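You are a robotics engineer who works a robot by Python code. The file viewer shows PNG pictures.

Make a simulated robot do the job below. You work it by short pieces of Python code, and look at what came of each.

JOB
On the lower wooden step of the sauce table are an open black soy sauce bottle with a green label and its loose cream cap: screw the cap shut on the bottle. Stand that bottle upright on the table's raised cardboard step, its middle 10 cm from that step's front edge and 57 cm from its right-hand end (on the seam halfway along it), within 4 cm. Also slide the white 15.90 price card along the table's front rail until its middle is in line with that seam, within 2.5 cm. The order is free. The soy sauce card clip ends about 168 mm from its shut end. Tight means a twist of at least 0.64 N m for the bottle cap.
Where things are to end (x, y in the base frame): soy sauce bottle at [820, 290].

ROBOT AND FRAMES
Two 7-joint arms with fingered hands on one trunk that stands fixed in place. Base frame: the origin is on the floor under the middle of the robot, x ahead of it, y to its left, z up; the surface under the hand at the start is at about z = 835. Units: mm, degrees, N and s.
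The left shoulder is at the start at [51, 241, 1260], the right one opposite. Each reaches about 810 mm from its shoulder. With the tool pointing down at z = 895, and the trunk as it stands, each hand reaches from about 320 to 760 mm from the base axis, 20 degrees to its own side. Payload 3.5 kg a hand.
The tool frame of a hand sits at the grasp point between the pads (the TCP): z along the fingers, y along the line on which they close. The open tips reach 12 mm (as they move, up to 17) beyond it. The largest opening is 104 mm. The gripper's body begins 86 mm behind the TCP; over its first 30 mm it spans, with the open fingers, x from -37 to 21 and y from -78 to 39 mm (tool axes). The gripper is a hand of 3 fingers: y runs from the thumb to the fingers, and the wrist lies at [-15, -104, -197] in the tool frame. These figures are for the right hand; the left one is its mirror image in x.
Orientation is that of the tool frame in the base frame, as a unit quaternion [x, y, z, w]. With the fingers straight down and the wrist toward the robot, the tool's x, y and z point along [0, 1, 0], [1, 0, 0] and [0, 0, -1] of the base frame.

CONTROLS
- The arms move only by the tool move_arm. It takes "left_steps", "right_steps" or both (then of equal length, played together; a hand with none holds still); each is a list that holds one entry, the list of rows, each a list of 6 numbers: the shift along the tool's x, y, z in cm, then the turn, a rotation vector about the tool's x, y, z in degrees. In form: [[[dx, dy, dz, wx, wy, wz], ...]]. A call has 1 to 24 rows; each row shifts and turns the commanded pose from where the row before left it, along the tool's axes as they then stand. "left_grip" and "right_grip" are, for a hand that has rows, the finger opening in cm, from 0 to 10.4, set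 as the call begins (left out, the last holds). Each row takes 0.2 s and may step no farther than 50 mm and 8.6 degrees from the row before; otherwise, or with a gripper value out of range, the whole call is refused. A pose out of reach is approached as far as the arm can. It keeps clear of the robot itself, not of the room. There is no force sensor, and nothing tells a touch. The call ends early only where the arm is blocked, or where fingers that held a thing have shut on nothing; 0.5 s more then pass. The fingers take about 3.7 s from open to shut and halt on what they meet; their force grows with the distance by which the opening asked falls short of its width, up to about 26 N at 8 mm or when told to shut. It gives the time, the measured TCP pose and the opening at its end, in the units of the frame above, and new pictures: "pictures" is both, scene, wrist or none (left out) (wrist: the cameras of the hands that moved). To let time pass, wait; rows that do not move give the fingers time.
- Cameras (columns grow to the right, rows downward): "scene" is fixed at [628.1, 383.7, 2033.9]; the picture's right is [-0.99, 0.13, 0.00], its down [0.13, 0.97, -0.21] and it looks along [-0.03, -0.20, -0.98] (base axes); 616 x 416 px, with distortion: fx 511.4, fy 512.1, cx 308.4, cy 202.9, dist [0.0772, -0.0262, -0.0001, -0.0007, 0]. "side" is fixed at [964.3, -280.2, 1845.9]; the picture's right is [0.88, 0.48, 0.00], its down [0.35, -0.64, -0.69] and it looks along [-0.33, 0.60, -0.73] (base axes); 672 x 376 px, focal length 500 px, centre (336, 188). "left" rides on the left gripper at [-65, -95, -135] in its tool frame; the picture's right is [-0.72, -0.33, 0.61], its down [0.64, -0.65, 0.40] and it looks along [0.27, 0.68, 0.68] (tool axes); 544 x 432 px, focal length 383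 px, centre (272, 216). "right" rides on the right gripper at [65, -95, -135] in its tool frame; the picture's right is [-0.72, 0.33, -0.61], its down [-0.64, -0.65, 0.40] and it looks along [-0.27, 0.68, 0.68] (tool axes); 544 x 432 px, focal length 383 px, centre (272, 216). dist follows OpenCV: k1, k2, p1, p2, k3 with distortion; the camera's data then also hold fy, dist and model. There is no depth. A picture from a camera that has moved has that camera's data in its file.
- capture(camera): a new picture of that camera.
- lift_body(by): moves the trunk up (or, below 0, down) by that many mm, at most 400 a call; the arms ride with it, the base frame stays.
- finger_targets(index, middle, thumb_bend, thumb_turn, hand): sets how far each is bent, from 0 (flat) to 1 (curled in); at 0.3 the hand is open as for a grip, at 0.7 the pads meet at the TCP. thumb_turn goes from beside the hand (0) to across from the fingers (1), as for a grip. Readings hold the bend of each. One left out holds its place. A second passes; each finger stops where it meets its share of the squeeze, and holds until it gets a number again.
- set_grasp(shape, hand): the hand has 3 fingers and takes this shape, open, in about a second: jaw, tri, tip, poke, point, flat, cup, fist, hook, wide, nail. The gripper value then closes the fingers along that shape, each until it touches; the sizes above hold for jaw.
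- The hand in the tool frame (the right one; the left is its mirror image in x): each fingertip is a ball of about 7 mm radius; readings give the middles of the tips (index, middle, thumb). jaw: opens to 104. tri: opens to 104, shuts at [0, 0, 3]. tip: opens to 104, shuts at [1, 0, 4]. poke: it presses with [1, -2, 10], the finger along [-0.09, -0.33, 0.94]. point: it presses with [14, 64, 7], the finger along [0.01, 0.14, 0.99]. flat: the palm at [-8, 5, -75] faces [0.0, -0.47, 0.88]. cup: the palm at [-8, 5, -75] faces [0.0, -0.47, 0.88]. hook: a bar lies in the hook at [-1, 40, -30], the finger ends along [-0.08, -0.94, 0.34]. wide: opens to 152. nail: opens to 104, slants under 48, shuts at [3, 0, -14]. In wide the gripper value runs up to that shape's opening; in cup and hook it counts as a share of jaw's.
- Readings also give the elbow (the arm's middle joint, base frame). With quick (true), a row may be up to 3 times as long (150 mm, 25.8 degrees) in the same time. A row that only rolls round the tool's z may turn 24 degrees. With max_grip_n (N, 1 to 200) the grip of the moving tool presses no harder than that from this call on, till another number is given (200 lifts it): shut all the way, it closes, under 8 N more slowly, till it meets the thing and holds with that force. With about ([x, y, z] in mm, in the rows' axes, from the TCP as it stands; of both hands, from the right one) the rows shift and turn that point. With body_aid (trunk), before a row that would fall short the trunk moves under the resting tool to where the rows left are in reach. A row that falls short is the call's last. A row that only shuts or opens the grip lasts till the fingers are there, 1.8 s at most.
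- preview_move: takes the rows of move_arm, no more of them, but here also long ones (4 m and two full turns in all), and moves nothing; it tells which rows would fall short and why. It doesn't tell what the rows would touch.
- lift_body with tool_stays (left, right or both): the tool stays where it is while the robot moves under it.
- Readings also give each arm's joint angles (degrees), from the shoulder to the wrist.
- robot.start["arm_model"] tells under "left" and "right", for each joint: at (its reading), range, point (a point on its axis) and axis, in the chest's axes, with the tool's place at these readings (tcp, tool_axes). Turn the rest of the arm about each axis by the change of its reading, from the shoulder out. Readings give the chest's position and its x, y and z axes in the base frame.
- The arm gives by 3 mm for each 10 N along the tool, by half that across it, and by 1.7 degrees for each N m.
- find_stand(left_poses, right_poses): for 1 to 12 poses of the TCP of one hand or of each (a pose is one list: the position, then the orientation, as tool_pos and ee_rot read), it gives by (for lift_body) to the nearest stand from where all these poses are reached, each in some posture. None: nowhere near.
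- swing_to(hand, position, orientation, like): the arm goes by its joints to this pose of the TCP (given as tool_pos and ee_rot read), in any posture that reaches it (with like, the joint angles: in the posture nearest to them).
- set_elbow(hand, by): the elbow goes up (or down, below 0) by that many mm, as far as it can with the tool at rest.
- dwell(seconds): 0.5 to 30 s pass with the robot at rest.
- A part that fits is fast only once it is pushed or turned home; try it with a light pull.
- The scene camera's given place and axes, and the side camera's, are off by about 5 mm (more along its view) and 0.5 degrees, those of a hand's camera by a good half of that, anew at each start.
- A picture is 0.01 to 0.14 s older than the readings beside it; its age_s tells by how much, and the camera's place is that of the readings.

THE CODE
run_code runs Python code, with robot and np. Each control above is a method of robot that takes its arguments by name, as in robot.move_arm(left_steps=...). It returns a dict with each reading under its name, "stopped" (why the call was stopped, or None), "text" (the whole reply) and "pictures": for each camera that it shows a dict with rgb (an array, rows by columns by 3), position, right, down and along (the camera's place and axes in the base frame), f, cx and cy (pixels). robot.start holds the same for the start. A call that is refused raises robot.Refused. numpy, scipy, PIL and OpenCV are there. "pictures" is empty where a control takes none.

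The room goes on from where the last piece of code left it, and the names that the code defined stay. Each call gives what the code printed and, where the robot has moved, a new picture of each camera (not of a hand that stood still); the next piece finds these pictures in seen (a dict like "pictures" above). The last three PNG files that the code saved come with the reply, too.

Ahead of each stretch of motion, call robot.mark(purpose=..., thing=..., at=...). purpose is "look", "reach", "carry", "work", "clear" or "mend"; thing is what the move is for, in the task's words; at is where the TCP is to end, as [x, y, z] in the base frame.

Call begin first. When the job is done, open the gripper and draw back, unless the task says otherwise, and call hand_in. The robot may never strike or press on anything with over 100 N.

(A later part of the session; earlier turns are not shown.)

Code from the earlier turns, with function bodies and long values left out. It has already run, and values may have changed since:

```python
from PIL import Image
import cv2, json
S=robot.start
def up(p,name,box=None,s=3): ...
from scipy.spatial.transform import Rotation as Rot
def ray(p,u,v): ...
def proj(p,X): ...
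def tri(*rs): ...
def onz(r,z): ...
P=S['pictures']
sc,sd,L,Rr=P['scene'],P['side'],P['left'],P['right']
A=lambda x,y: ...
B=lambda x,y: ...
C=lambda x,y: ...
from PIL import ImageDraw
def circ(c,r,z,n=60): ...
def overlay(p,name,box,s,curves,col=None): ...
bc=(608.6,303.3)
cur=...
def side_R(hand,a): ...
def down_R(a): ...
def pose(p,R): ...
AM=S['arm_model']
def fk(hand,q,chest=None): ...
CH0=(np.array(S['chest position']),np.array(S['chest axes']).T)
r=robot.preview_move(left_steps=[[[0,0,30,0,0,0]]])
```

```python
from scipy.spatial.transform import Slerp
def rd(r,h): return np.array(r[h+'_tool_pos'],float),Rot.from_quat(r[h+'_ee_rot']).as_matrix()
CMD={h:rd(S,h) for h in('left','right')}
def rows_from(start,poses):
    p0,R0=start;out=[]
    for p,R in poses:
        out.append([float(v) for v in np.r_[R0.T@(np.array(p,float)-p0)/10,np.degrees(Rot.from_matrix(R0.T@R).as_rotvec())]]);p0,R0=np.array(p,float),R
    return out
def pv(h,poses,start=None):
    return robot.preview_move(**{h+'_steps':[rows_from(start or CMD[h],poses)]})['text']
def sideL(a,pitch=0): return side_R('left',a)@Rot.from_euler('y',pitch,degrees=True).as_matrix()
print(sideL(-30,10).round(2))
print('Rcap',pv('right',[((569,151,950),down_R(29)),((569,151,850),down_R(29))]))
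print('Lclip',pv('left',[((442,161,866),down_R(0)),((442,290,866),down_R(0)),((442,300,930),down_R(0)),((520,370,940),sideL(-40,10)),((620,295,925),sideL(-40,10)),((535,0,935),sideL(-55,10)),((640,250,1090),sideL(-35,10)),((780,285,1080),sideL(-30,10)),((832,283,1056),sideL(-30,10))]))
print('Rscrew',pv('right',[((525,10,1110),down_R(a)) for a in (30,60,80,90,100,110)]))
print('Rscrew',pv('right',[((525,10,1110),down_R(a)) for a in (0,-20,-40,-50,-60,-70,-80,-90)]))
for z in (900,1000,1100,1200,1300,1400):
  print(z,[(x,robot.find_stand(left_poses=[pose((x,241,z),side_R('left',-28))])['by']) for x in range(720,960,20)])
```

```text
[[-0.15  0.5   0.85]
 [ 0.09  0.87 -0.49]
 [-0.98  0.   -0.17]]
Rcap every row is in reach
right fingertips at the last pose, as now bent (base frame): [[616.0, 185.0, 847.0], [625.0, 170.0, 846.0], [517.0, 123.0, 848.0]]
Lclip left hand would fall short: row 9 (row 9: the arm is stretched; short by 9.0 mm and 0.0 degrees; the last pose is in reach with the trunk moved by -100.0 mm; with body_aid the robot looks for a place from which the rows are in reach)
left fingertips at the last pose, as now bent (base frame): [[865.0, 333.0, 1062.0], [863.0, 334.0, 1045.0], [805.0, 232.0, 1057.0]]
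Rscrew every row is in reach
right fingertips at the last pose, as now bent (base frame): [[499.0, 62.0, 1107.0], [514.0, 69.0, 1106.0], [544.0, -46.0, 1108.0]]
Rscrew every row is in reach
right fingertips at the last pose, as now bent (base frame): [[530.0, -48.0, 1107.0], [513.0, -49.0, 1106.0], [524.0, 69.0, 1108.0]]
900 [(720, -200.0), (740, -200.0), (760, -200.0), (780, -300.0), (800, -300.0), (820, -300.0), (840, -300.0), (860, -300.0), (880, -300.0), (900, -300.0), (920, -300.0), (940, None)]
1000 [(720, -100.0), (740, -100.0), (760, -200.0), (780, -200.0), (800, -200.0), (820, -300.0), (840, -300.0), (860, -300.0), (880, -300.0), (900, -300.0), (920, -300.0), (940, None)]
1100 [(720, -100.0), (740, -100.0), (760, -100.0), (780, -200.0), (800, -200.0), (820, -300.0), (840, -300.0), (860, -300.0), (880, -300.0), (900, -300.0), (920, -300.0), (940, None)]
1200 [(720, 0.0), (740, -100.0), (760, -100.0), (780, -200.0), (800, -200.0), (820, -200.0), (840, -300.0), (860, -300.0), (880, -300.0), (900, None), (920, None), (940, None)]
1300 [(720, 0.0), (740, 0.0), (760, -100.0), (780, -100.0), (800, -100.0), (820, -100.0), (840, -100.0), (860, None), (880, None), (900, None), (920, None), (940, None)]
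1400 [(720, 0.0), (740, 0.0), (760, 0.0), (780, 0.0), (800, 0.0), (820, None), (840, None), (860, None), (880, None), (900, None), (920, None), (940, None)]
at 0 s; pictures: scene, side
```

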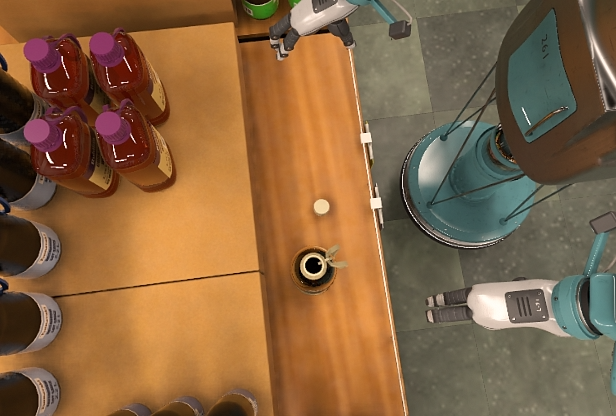

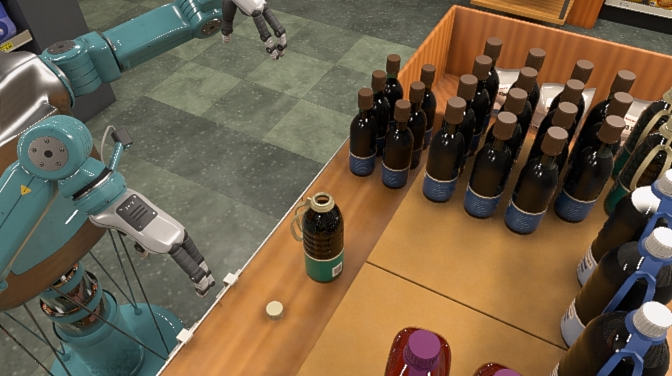

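```python
from scipy.interpolate import CubicSpline
LAST=S
def path(start,way,step=35,ang=7,n=None,smooth=True,ease=True):
    ps=np.array([start[0]]+[np.array(w[0],float) for w in way]);Rs=Rot.from_matrix([start[1]]+[w[1] for w in way])
    c=[max(np.linalg.norm(ps[i+1]-ps[i])/step,np.degrees((Rs[i].inv()*Rs[i+1]).magnitude())/ang,1e-3) for i in range(len(way))]
    t=np.r_[0,np.cumsum(c)]
    if n is None: n=int(np.ceil(t[-1]+(1 if ease and t[-1]>2 else 0)))
    w=np.ones(n)
    if ease and n>3: w[0]=w[-1]=.5
    s=np.clip(np.cumsum(w)/w.sum()*t[-1],0,t[-1])
    if smooth and len(way)>1:
        from scipy.interpolate import PchipInterpolator
        pp=PchipInterpolator(t,ps)(s)
    else: pp=np.stack([np.interp(s,t,ps[:,k]) for k in range(3)],1)
    RR=Slerp(t,Rs)(s).as_matrix()
    return list(zip(pp,RR))
def show(r,hs=('left','right')):
    print('t',r['time'],'stopped',r['stopped'],'chest',r['chest position'])
    for h in hs:
        p,R=rd(r,h);e=np.degrees(Rot.from_matrix(R@CMD[h][1].T).as_rotvec())
        print(h,p,'err',(p-CMD[h][0]).round(1),'rot err',e.round(2),'w',r[h+'_gripper_width'],'bend',r[h+'_bend'],'\n  tips',r[h+'_fingertips'],'q',r[h+'_joint angles'],'elbow',r[h+'_elbow'])
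def go(left=None,right=None,lg=None,rg=None,preview=False,**kw):
    global LAST
    a={}
    n=max(len(left or []),len(right or []))
    for h,ps,g in(('left',left,lg),('right',right,rg)):
        if ps:
            ps=list(ps)+[ps[-1]]*(n-len(ps))
            a[h+'_steps']=[rows_from(CMD[h],ps)]
            if g is not None and not preview:a[h+'_grip']=g
    if preview: print(n,robot.preview_move(**a)['text']);return
    r=robot.move_arm(**a,**kw);LAST=r
    for h,ps in(('left',left),('right',right)):
        if ps: CMD[h]=(np.array(ps[-1][0],float),ps[-1][1])
    show(r,[h for h,ps in(('left',left),('right',right)) if ps])
    extra=[k for k in r if k not in S]
    if extra: print({k:r[k] for k in extra})
    return r
robot.mark(purpose='reach',thing='white 15.90 price card',at=[442,160,866])
r=robot.lift_body(by=-120);print(r['text'])
CMD={h:rd(r,h) for h in('left','right')}
pl=path(CMD['left'],[((408,180,935),down_R(0))],step=42)
go(left=pl,preview=True)
r=go(left=pl,lg=4.6)
```

```text
time: 2.1
left_tool_pos: [404.0, 397.5, 1212.2]
left_ee_rot: [0.708, 0.707, 0.002, 0.001]
left_gripper_width: 103.6
left_shape: jaw
left_bend: [0.3, 0.3, 0.3, 0.97]
left_fingertips: [[-6.4, 58.3, 3.0], [10.7, 58.8, 3.4], [1.0, -58.3, 2.1]]
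left_joint angles: [109.7, 72.5, -39.0, 108.5, 89.6, -115.3, 32.2]
left_elbow: [189.3, 521.3, 1178.1]
right_tool_pos: [566.8, -36.3, 1133.4]
right_ee_rot: [0.707, 0.707, 0.002, 0.0]
right_gripper_width: 103.6
right_shape: jaw
right_bend: [0.3, 0.3, 0.3, 0.97]
right_fingertips: [[6.3, 58.4, 3.5], [-11.6, 59.7, 4.1], [-0.2, -59.2, 2.2]]
right_joint angles: [99.2, 6.5, -48.7, 86.7, 44.5, -115.2, 54.8]
right_elbow: [389.8, -252.4, 1147.3]
trunk travel left (down, up): [-236.0, 518.0]
chest position: [65.6, -0.2, 1142.0]
chest axes: [[0.9828, 0.0, -0.1845], [0.0, 1.0, 0.0], [0.1845, 0.0, 0.9828]]
10 left hand would fall short: row 7, 8, 9, 10 (row 7: joint 4 at its end (1 is at the shoulder); short by 20.0 mm and 0.0 degrees; the last pose is in reach with the trunk moved by 50.0 mm; with body_aid the robot looks for a place from which the rows are in reach)
left fingertips at the last pose, as now bent (base frame): [[466.0, 174.0, 932.0], [467.0, 191.0, 931.0], [349.0, 180.0, 933.0]]
t 3.9 stopped None chest [65.5, -0.3, 1142.0]
left [ 405.4  253.2 1028.6] err [-2.6 73.2 93.6] rot err [-0.16  0.49  0.16] w 45.6 bend [0.52, 0.52, 0.53, 1.0] 
  tips [[-6.4, 29.4, 4.4], [11.4, 29.9, 3.7], [1.1, -31.0, 2.9]] q [90.6, 70.1, -54.9, 143.9, 73.8, -95.8, 68.5] elbow [210.5, 516.3, 1133.2]
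{'left hand out of reach, approached as far as the arm can': 'row 7 (row 7: joint 4 at its end (1 is at the shoulder); short by 21.0 mm and 0.0 degrees)', "left joints allow a turn about the tool's z of": [230.0, 0.0]}
at 4 s; pictures: scene, right, left, side
```

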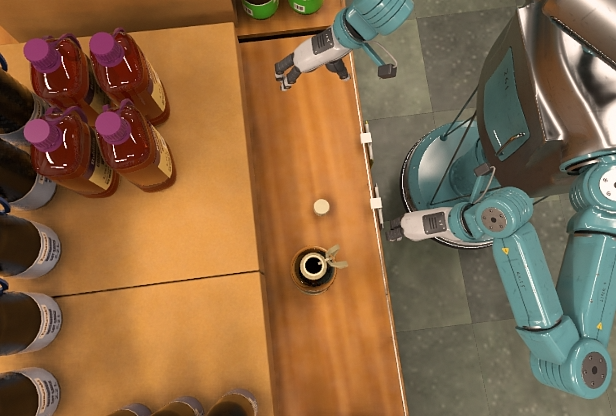

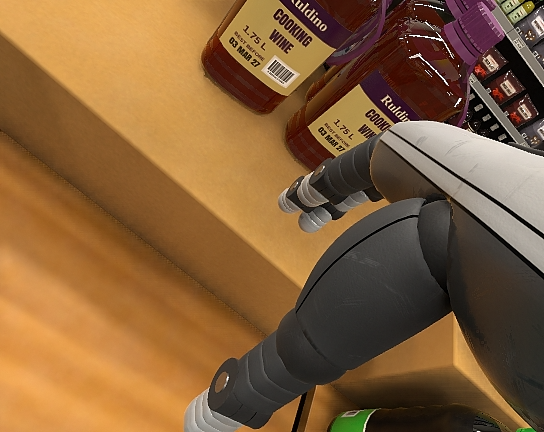

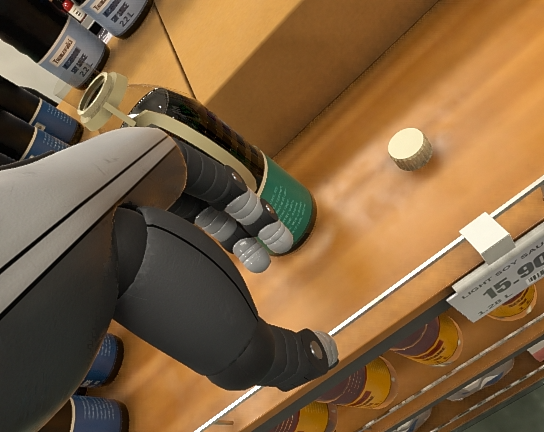

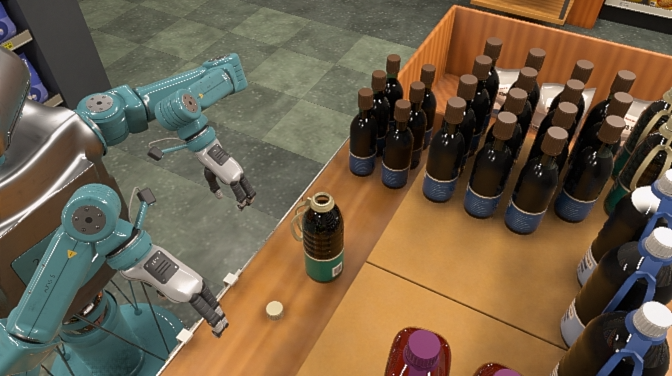

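```python
P1=dict(seen)
L1=seen['left']
up(L1,'a.png',(430,170,544,330),8)
up(L1,'b.png',(60,50,340,270),4)
up(L1,'c.png',(375,115,445,185),12)
print(robot.preview_move(left_steps=[[[0,0,0,0,0,0]]],right_steps=[[[0,0,0,0,0,0]]])['text'])
for h in('left','right'):
    p,R=rd(LAST,h);print(h,p,(p+np.array(LAST[h+'_fingertips'])@R.T).round(1))
print({a:b for a,b in L1.items() if a!='rgb'})
```

```text
every row is in reach
left fingertips at the last pose, as now bent (base frame): [[439.0, 247.0, 1024.0], [439.0, 264.0, 1024.0], [378.0, 253.0, 1026.0]]
right fingertips at the last pose, as now bent (base frame): [[624.0, -31.0, 1130.0], [625.0, -48.0, 1129.0], [507.0, -37.0, 1131.0]]
left [ 405.4  253.2 1028.6] [[ 434.8  246.9 1024. ]
 [ 435.2  264.7 1024.6]
 [ 374.4  254.2 1026. ]]
right [ 566.6  -36.3 1133.4] [[ 625.   -30.  1130.1]
 [ 626.3  -47.9 1129.4]
 [ 507.4  -36.5 1131. ]]
{'position': array([ 311.8,  187.4, 1163.6]), 'right': array([-0.3297, -0.7215, -0.6089]), 'down': array([-0.6566,  0.6387, -0.4013]), 'along': array([ 0.6784,  0.2675, -0.6843]), 'f': 383.3, 'cx': 272.0, 'cy': 216.0, 'age_s': 0.104}
at 4 s; pictures: scene, side, a.png, b.png, c.png
```

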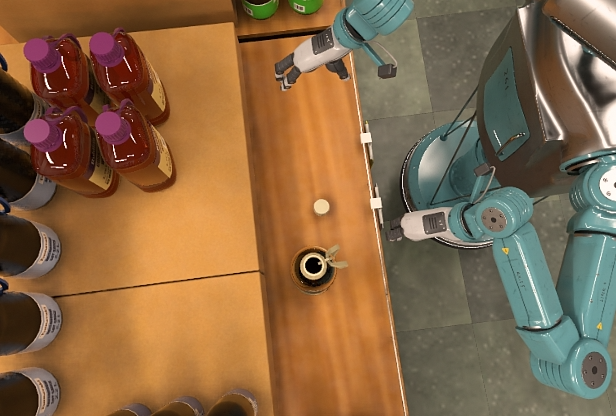

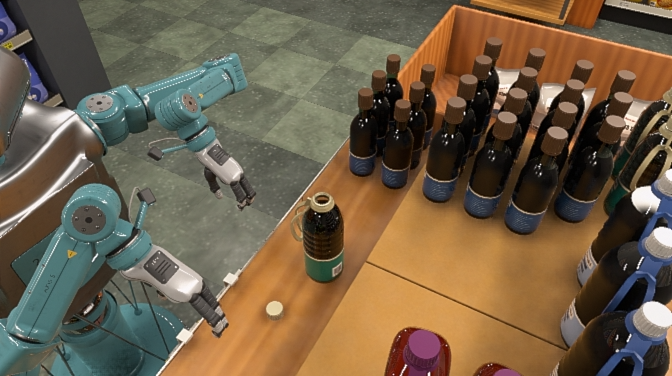

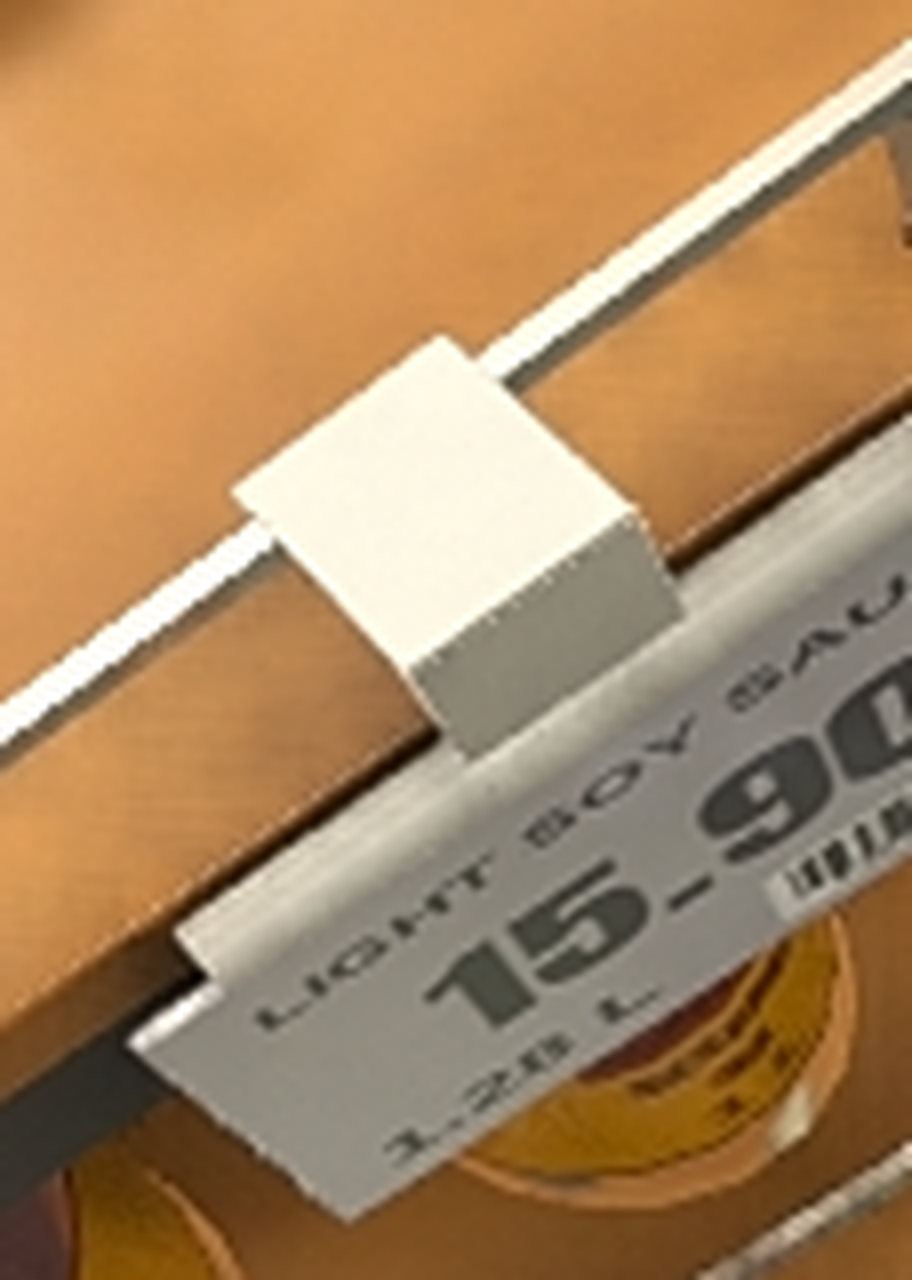

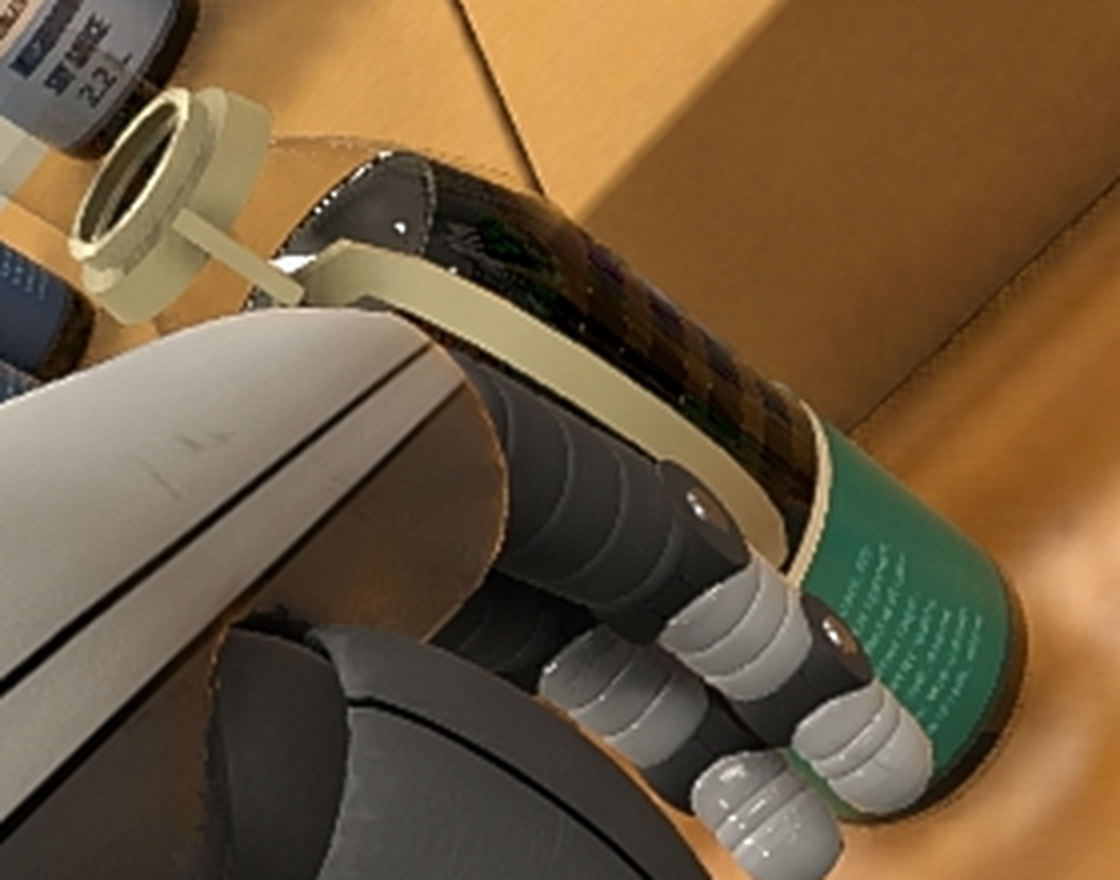

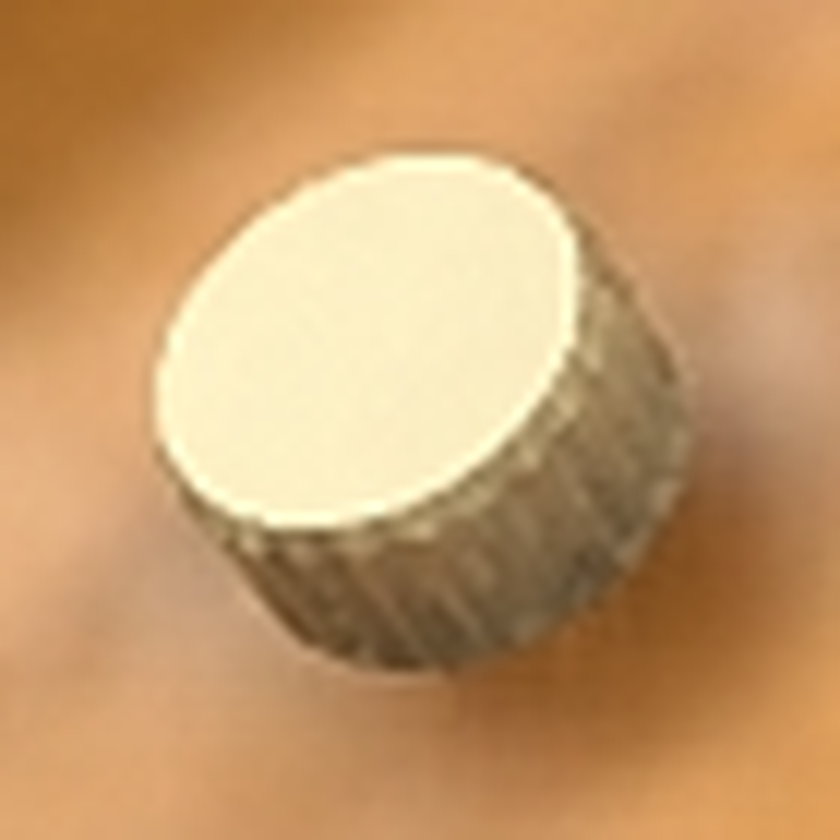

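```python
def cr(p,box,s): return lambda x,y: ray(p,box[0]+x/s-.5,box[1]+y/s-.5)
def onx(r,x):
    o,d=r;return (o+d*(x-o[0])/d[0]).round(1)
D=cr(L1,(430,170),8);E=cr(L1,(60,50),4);F=cr(L1,(375,115),12)
print('clip',tri(A(630,515),B(401,541),D(430,500)))
print('cap',tri(A(358,533),B(623,690),F(367,341)))
print('collar',tri(A(317,825),B(860,143),C(296,251),E(131,173)))
print('handle',tri(C(565,490),E(775,560)))
for z in (869,872):print([onz(D(*q),z) for q in [(233,490),(440,335),(637,508),(410,672)]])
print('front bottom',onx(D(468,760),431),onx(D(685,610),431))
print('bar',onx(D(178,935),438),onx(D(218,985),432),'card',onx(D(130,1045),435),onx(D(345,1220),435))
print('rail',onx(D(490,362),448),onx(D(510,388),446.5))
print('cap bottom',[(z,onz(F(478,487),z)) for z in (835,838,841)])
CMD['left']=(np.array([409.3,252.7,1028.3]),down_R(0));CMD['right']=(np.array([565.7,-36.9,1133.3]),down_R(0))
print(pv('left',[((425,220,990),down_R(0)),((438,180,940),down_R(0)),((442,160,895),down_R(0)),((442,160,868),down_R(0)),((442,200,868),down_R(0)),((442,240,868),down_R(0)),((442,290,868),down_R(0)),((442,292,910),down_R(0))]))
```

```text
clip (array([442.9, 159.9, 873.4]), [1.3, 0.4, 1.5])
cap (array([568.4, 150.2, 859.2]), [0.7, 1.6, 1.8])
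collar (array([ 608.9,  303. , 1090. ]), [0.4, 3.2, 1.5, 3.6])
handle (array([578.9, 282.4, 935.9]), [1.7, 1.7])
[array([457.5, 169.9, 869. ]), array([457.7, 146.8, 869. ]), array([433.4, 146.3, 869. ]), array([433.1, 169.8, 869. ])]
[array([456. , 170.1, 872. ]), array([456.2, 147.2, 872. ]), array([432.2, 146.7, 872. ]), array([431.9, 170. , 872. ])]
front bottom [431.  170.4 849.8] [431.  147.3 849.7]
bar [438.  201.9 837. ] [432.  202.1 836. ] card [435.  213.2 828. ] [435.  212.7 740.3]
rail [448.  146.9 878.6] [446.5 146.9 875.2]
cap bottom [(835, array([568.1, 147.8, 835. ])), (838, array([565.7, 148.2, 838. ])), (841, array([563.4, 148.6, 841. ]))]
every row is in reach
left fingertips at the last pose, as now bent (base frame): [[470.0, 286.0, 906.0], [470.0, 303.0, 906.0], [409.0, 292.0, 907.0]]
at 4 s; pictures: scene, side
```

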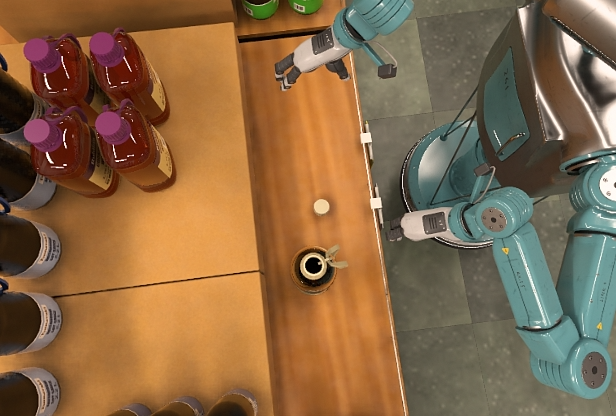

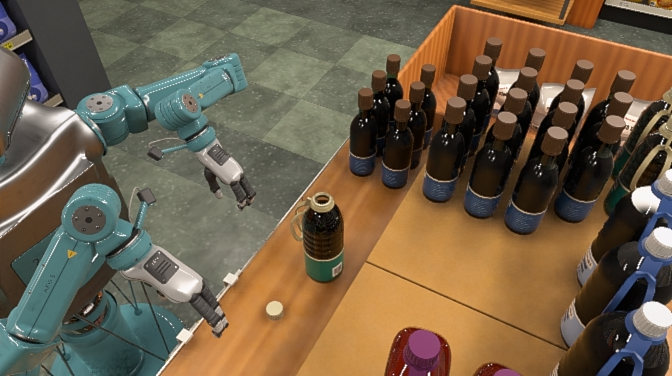

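```python
def ok(left=None,right=None):
    a={};n=max(len(left or []),len(right or []))
    for h,ps in(('left',left),('right',right)):
        if ps: a[h+'_steps']=[rows_from(CMD[h],list(ps)+[ps[-1]]*(n-len(ps)))]
    t=robot.preview_move(**a)['text'];good=t.startswith('every row is in reach')
    if not good: print(t)
    return good
robot.mark(purpose='reach',thing='white 15.90 price card',at=[443,158,870])
pl=path(CMD['left'],[((436,185,950),down_R(0)),((443.5,158,895),down_R(0)),((443.5,157.5,869.5),down_R(0))],step=28)
if ok(left=pl): r=go(left=pl,pictures='wrist');up(r['pictures']['left'],'a.png',(170,170,400,400),4)
```

```text
t 6.0 stopped None chest [65.8, -0.2, 1141.7]
left [440.1 159.2 869.5] err [-3.4  1.7  0. ] rot err [-0.16  0.49  0.16] w 45.7 bend [0.52, 0.52, 0.53, 1.0] 
  tips [[-6.4, 29.4, 4.4], [11.4, 29.9, 3.7], [1.1, -31.0, 2.9]] q [74.5, 48.9, -78.8, 136.5, 35.5, -91.7, 82.5] elbow [282.9, 450.5, 1047.1]
{"left joints allow a turn about the tool's z of": [250.0, -80.0]}
at 6 s; pictures: scene, left, side, a.png
```

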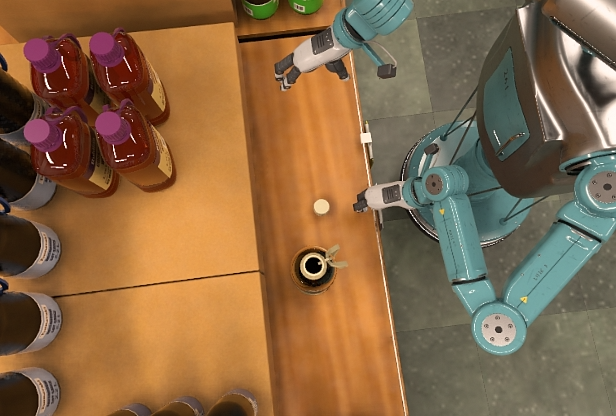

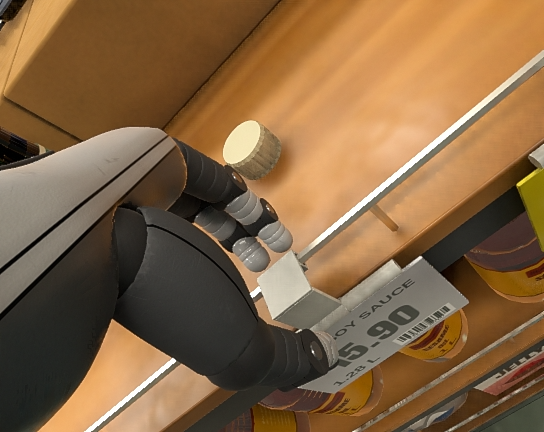

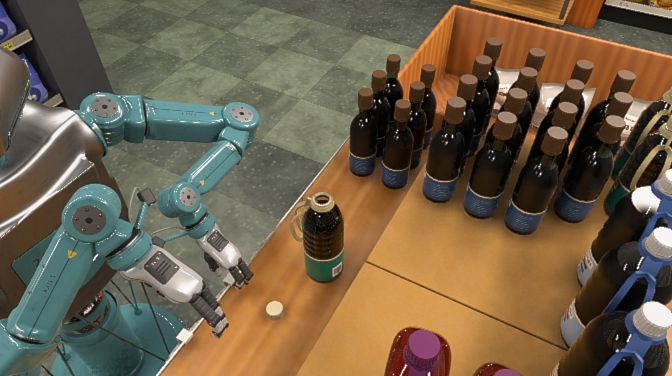

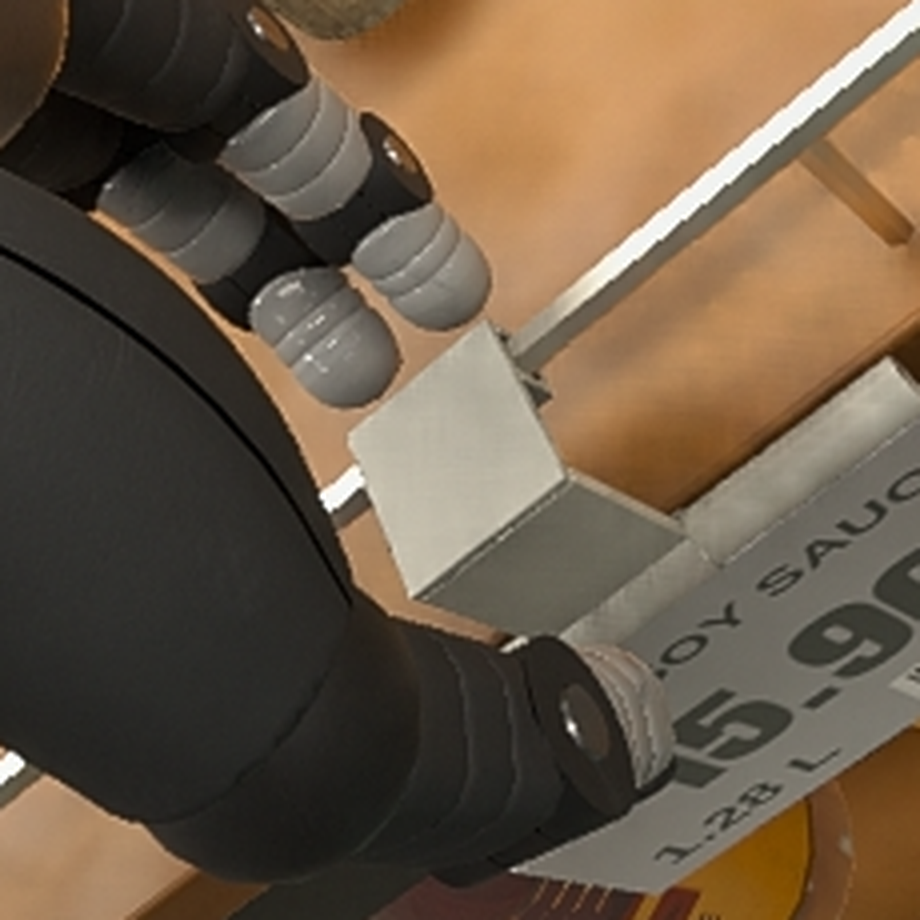

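```python
L2=seen['left'];G=cr(L2,(170,170),4)
for a,b in zip([(233,490),(440,335),(637,508),(410,672)],[(347,435),(486,320),(567,473),(412,599)]): print(tri(D(*a),G(*b)))
print(robot.preview_move(left_steps=[[[0,0,0,0,0,0]]])['text'])
p,R=rd(LAST,'left');tips=p+np.array(LAST['left_fingertips'])@R.T;print(tips.round(1))
def ball(c,r,cam,n=40):
    d=np.array(c)-cam['position'];d/=np.linalg.norm(d);u=np.cross(d,[0,0,1]);u/=np.linalg.norm(u);v=np.cross(d,u);t=np.linspace(0,2*np.pi,n)
    return c+r*(np.outer(np.cos(t),u)+np.outer(np.sin(t),v))
overlay(L2,'a.png',(200,100,380,380),4,[ball(t,7,L2) for t in tips]+[circ((568.5,150.5),18.5,859.4),circ((568.5,150.5),18.5,837)])
print('card ends',onx(ray(L2,421,257),434),onx(ray(L2,468,302),434))
```

```text
(array([458.3, 170. , 866.1]), [0.6, 0.6])
(array([458.7, 146.7, 865.5]), [0.7, 0.7])
(array([434. , 146.1, 866.4]), [0.5, 0.5])
(array([433.7, 169.8, 866.3]), [0.5, 0.5])
every row is in reach
left fingertips at the last pose, as now bent (base frame): [[472.0, 151.0, 865.0], [472.0, 168.0, 865.0], [411.0, 157.0, 867.0]]
[[469.5 152.9 864.9]
 [469.9 170.7 865.5]
 [409.1 160.2 866.9]]
card ends [434.  103.8 827.5] [434.  103.7 740.7]
at 6 s; pictures: scene, side, a.png
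```

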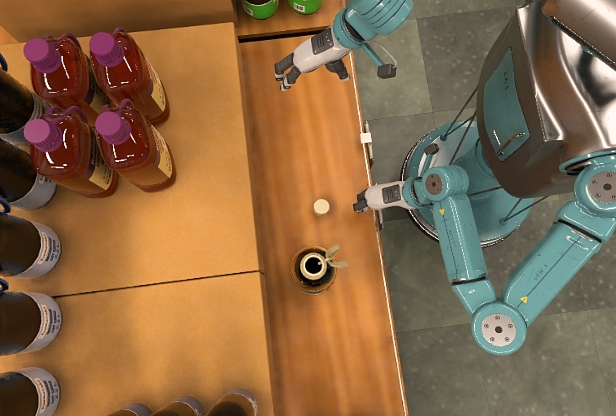

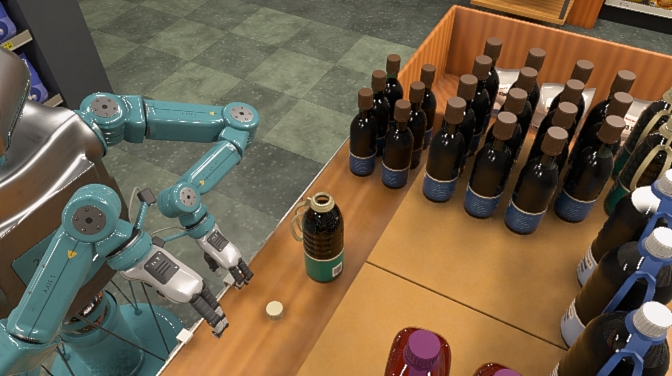

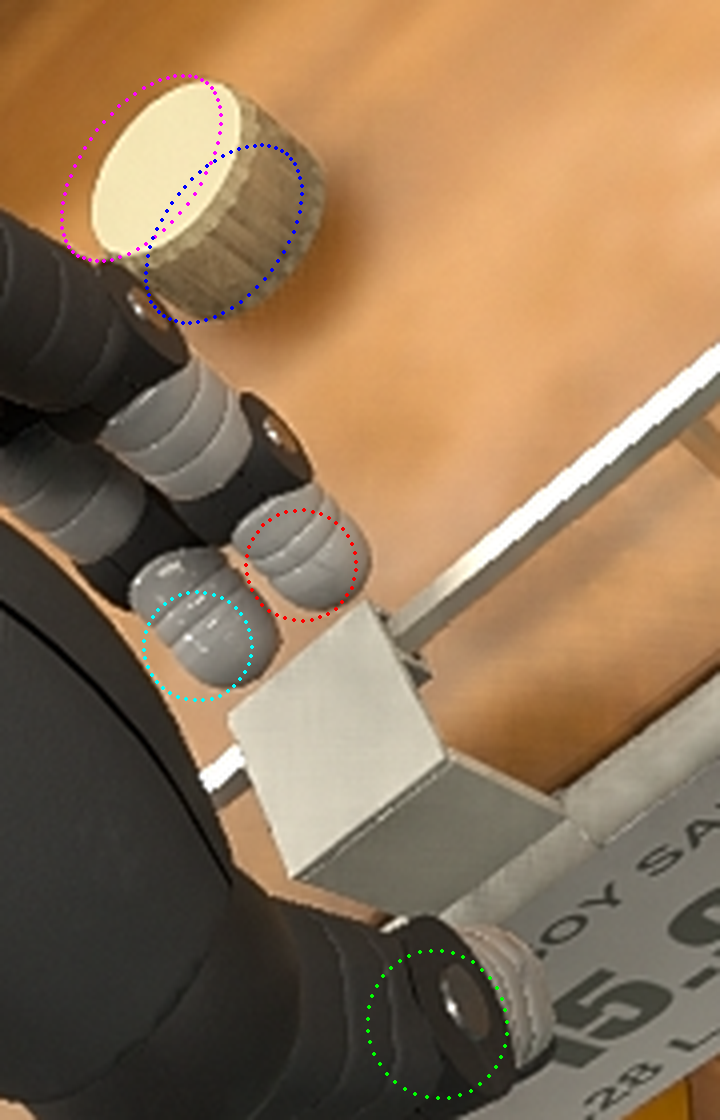

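```python
r=go(left=[(np.array([447,157.5,868.]),down_R(0))]*5,lg=1.0,max_grip_n=12,pictures='wrist')
up(r['pictures']['left'],'a.png',(170,170,400,400),4)
```

```text
t 7.3 stopped None chest [65.9, -0.2, 1141.6]
left [444.4 159.4 866.6] err [-2.6  1.9 -1.4] rot err [-0.24  0.41  0.16] w 22.9 bend [0.63, 0.62, 0.61, 1.0] 
  tips [[-5.9, 16.8, 3.9], [11.3, 18.2, 2.3], [0.6, -17.1, 1.8]] q [74.3, 48.7, -78.8, 135.6, 35.2, -91.1, 82.1] elbow [286.4, 449.6, 1047.7]
{"left joints allow a turn about the tool's z of": [250.0, -80.0]}
at 7 s; pictures: scene, left, side, a.png
```

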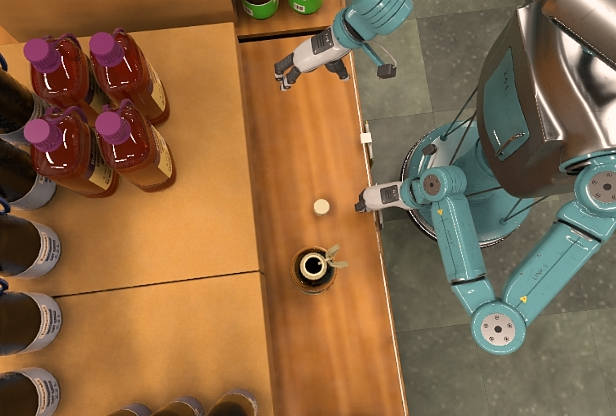

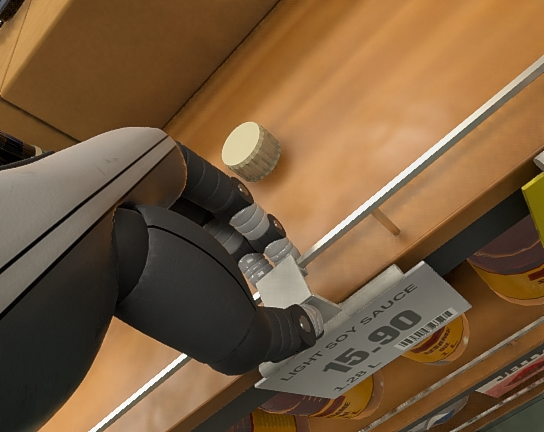

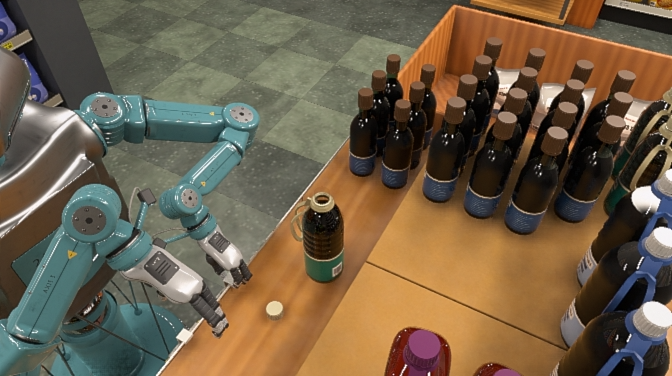

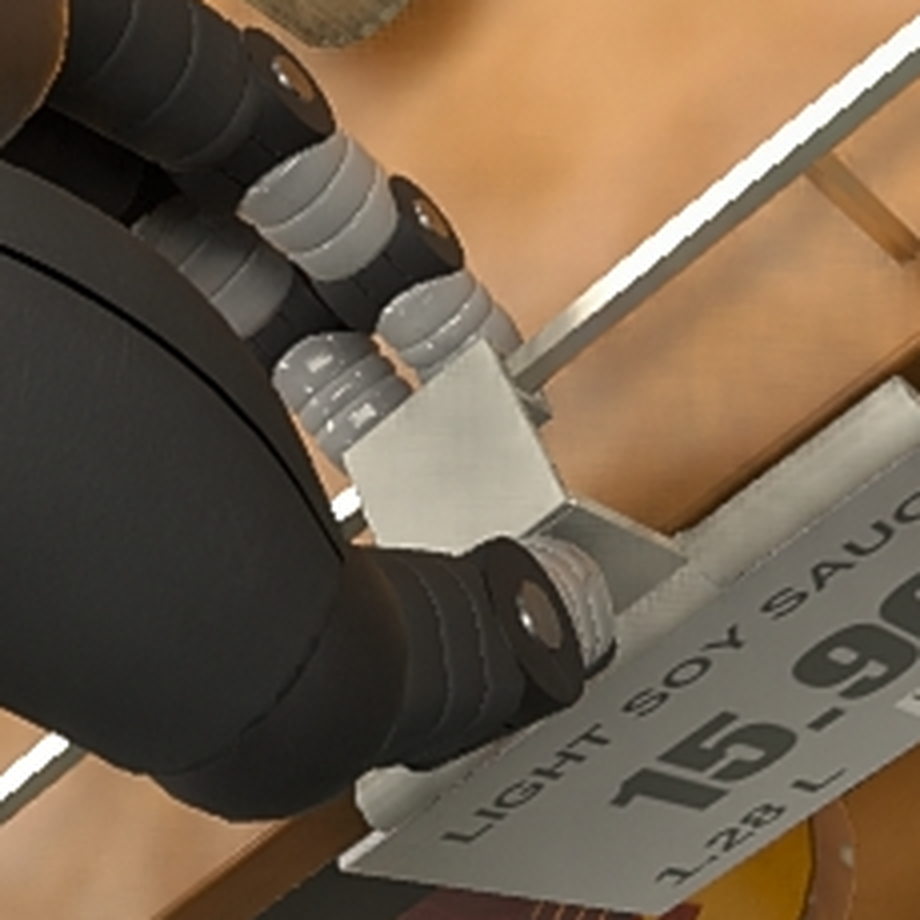

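```python
robot.mark(purpose='work',thing='white 15.90 price card',at=[445,289,867])
pl=path(CMD['left'],[((447,287.5,868.5),down_R(0))],step=15)
if ok(left=pl): r=go(left=pl,pictures='wrist');up(r['pictures']['left'],'a.png',(170,170,400,400),4)
```

```text
t 9.7 stopped None chest [66.0, -0.1, 1141.6]
left [443.7 287.2 867.1] err [-3.3 -0.3 -1.4] rot err [-0.24  0.41  0.16] w 22.6 bend [0.63, 0.63, 0.61, 1.0] 
  tips [[-5.8, 15.6, 3.9], [10.9, 17.0, 2.7], [0.0, -18.3, 2.1]] q [70.3, 75.9, -74.2, 135.7, 41.8, -68.5, 67.4] elbow [177.3, 524.8, 1094.2]
{"left joints allow a turn about the tool's z of": [230.0, -100.0]}
at 10 s; pictures: scene, left, side, a.png
```

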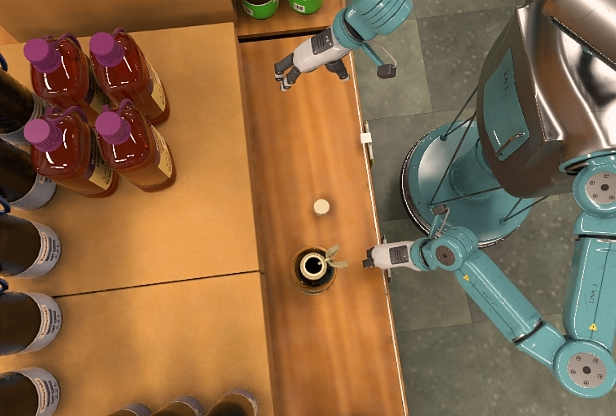

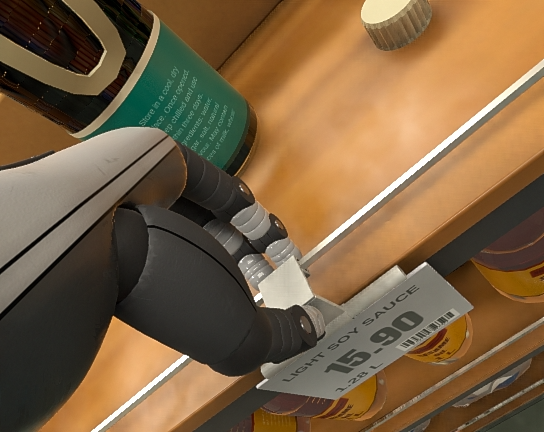

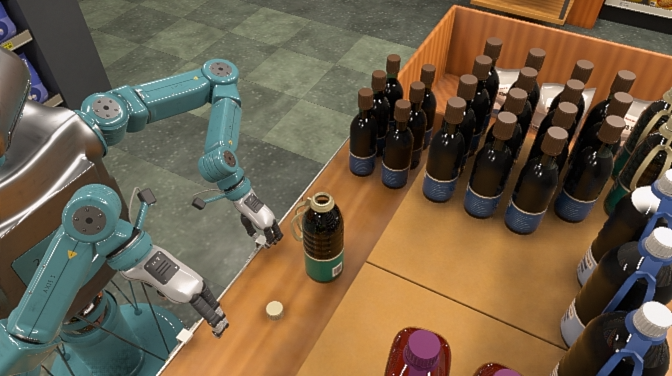

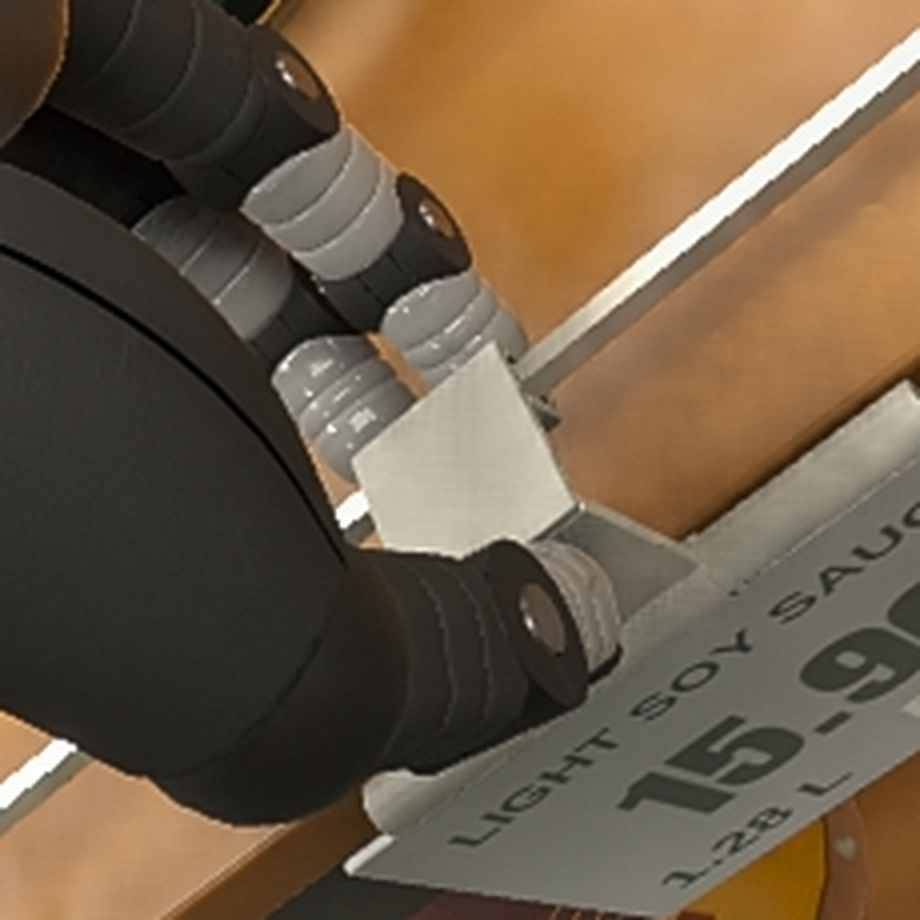

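```python
L3=seen['left']
up(L3,'a.png',(0,0,280,200),4)
print('handle bottom',tri(C(562,520),ray(L3,108,80)))
print('handle bottom corner',tri(C(548,548),ray(L3,95,94)))
overlay(L3,'b.png',(0,0,460,220),3,[circ(bc,45,943),circ(bc,45,850),circ(bc,42,835),circ((568.5,150.5),18.5,857),circ((568.5,150.5),18.5,835)])
# other bottles
for nm,q in [('low front1',(365,92)),('low front2',(403,104))]: print(nm,[onz(ray(sd,*q),z) for z in (1050,1080,1110)])
for nm,q in [('base1',(362,176)),('base2',(394,188))]: print(nm,onz(ray(sd,*q),835))
for nm,q in [('up1',(438,202)),('up2',(480,218)),('up3',(522,234))]: print(nm,onz(ray(sd,*q),965))
print('wine',onz(ray(sc,150,191),965),onz(ray(sc,175,180),965))
```

```text
handle bottom (array([564.7, 292.2, 945.6]), [0.1, 0.1])
handle bottom corner (array([559.1, 301.3, 947.4]), [0.4, 0.4])
low front1 [array([ 497.3,  726. , 1050. ]), array([ 514.9,  688.1, 1080. ]), array([ 532.5,  650.2, 1110. ])]
low front2 [array([ 607.5,  726.8, 1050. ]), array([ 621. ,  688.9, 1080. ]), array([ 634.4,  650.9, 1110. ])]
base1 [544.1 633.9 835. ]
base2 [643.3 634.9 835. ]
up1 [794.4 525.9 965. ]
up2 [896.5 526.  965. ]
up3 [993.  526.2 965. ]
wine [930.5  92.2 965. ] [876.4  74.8 965. ]
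at 10 s; pictures: a.png, b.png
```

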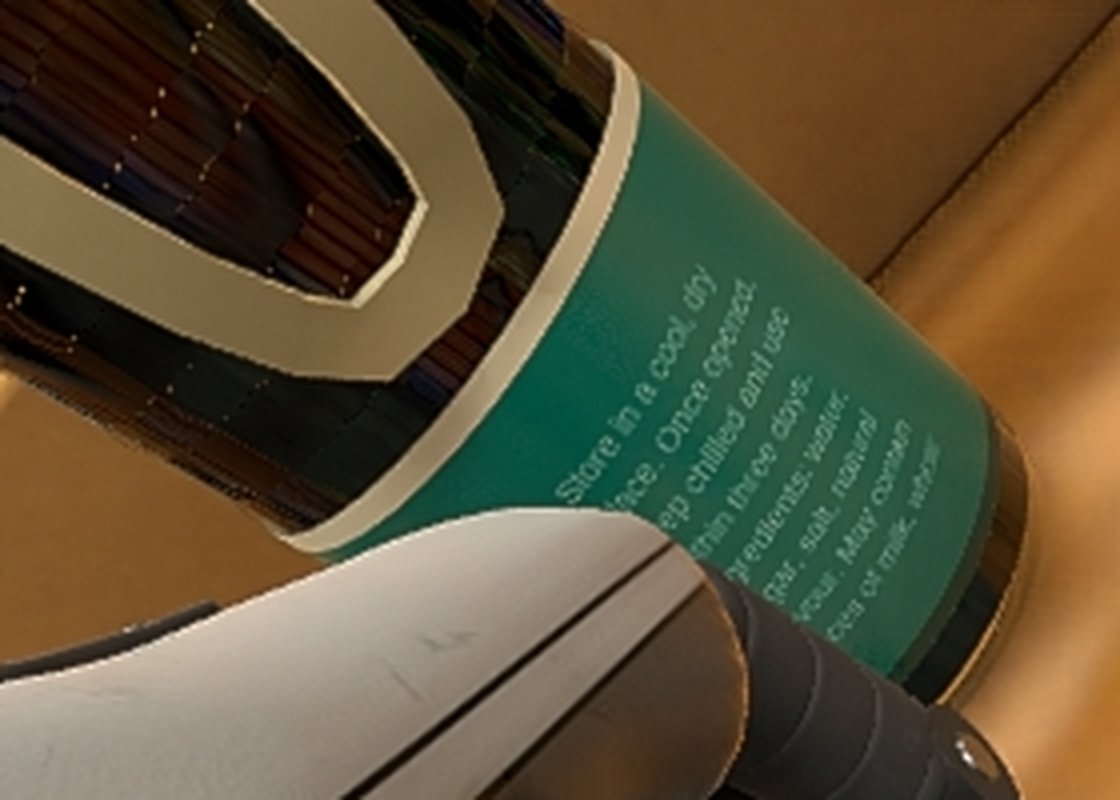

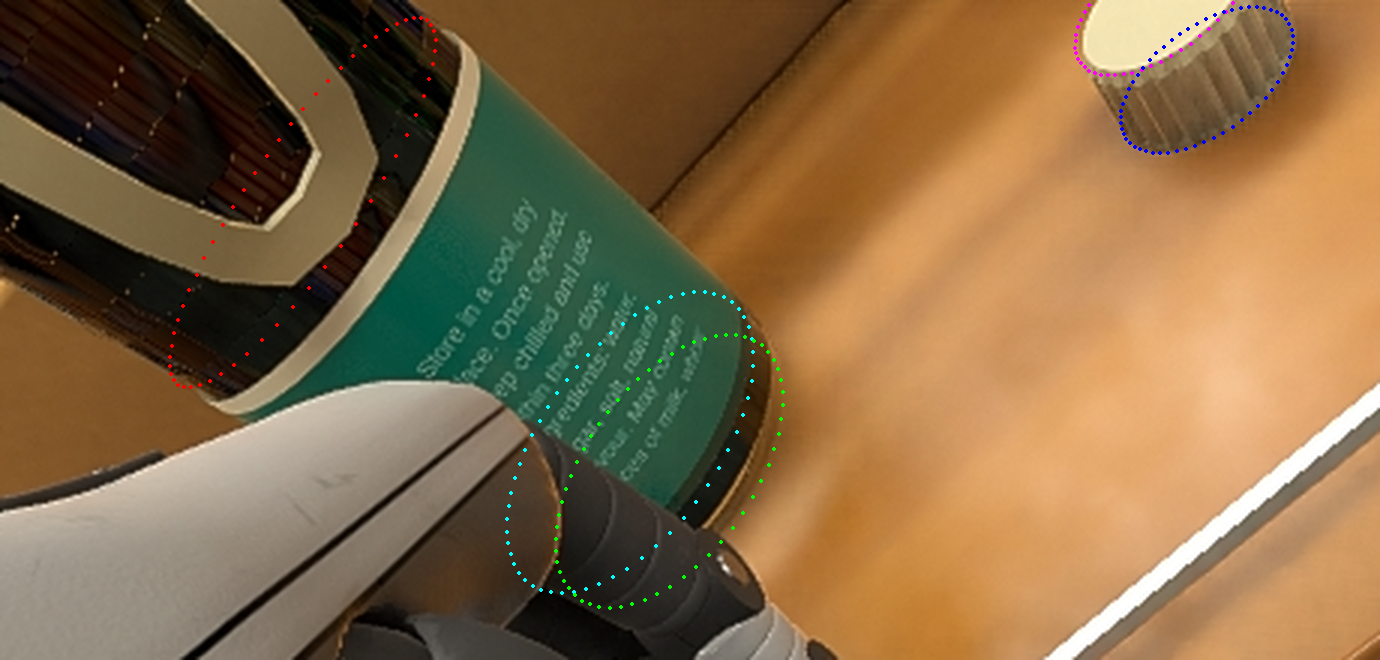

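```python
import re
def rng(xy,z=1106):
    out=[]
    for seq in (list(range(30,151,10)),list(range(30,-131,-10))):
        t=pv('right',[((xy[0],xy[1],z),down_R(a)) for a in seq])
        m=re.search(r'short: row (\d+)',t)
        out.append((seq[int(m.group(1))-1],re.search(r'\(row \d+: ([^;]*)',t).group(1)[:22]) if m else 'all')
    return out
for xy in [(520,-20),(520,20),(520,60),(520,100),(550,20),(550,60),(580,0)]:
    print(xy,rng(xy),rng(xy,1140))
```

```text
(520, -20) [(150, 'joint 6 at its end (1 '), (-110, 'joint 2, 6 at its end ')] [(150, 'joint 6 at its end (1 '), (-100, 'joint 2, 6 at its end ')]
(520, 20) [(150, 'joint 6 at its end (1 '), (-90, 'joint 2, 6 at its end ')] [(140, 'joint 6 at its end (1 '), (-80, 'joint 2, 6 at its end ')]
(520, 60) [(140, 'joint 6 at its end (1 '), (-70, 'joint 2, 6 at its end ')] [(130, 'the arm is stretched'), (-70, 'joint 2, 6 at its end ')]
(520, 100) [(130, 'the arm is stretched'), (-50, 'joint 2 at its end (1 ')] [(120, 'the arm is stretched'), (-50, 'joint 2 at its end (1 ')]
(550, 20) [(130, 'the arm is stretched'), (-80, 'joint 2, 6 at its end ')] [(120, 'the arm is stretched'), (-80, 'joint 2, 6 at its end ')]
(550, 60) [(120, 'the arm is stretched'), (-60, 'joint 2, 6 at its end ')] [(120, 'the arm is stretched'), (-60, 'joint 2, 6 at its end ')]
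(580, 0) [(120, 'the arm is stretched'), (-80, 'joint 2, 6 at its end ')] [(110, 'the arm is stretched'), (-70, 'joint 2, 6 at its end ')]
at 10 s; pictures: scene, side
```

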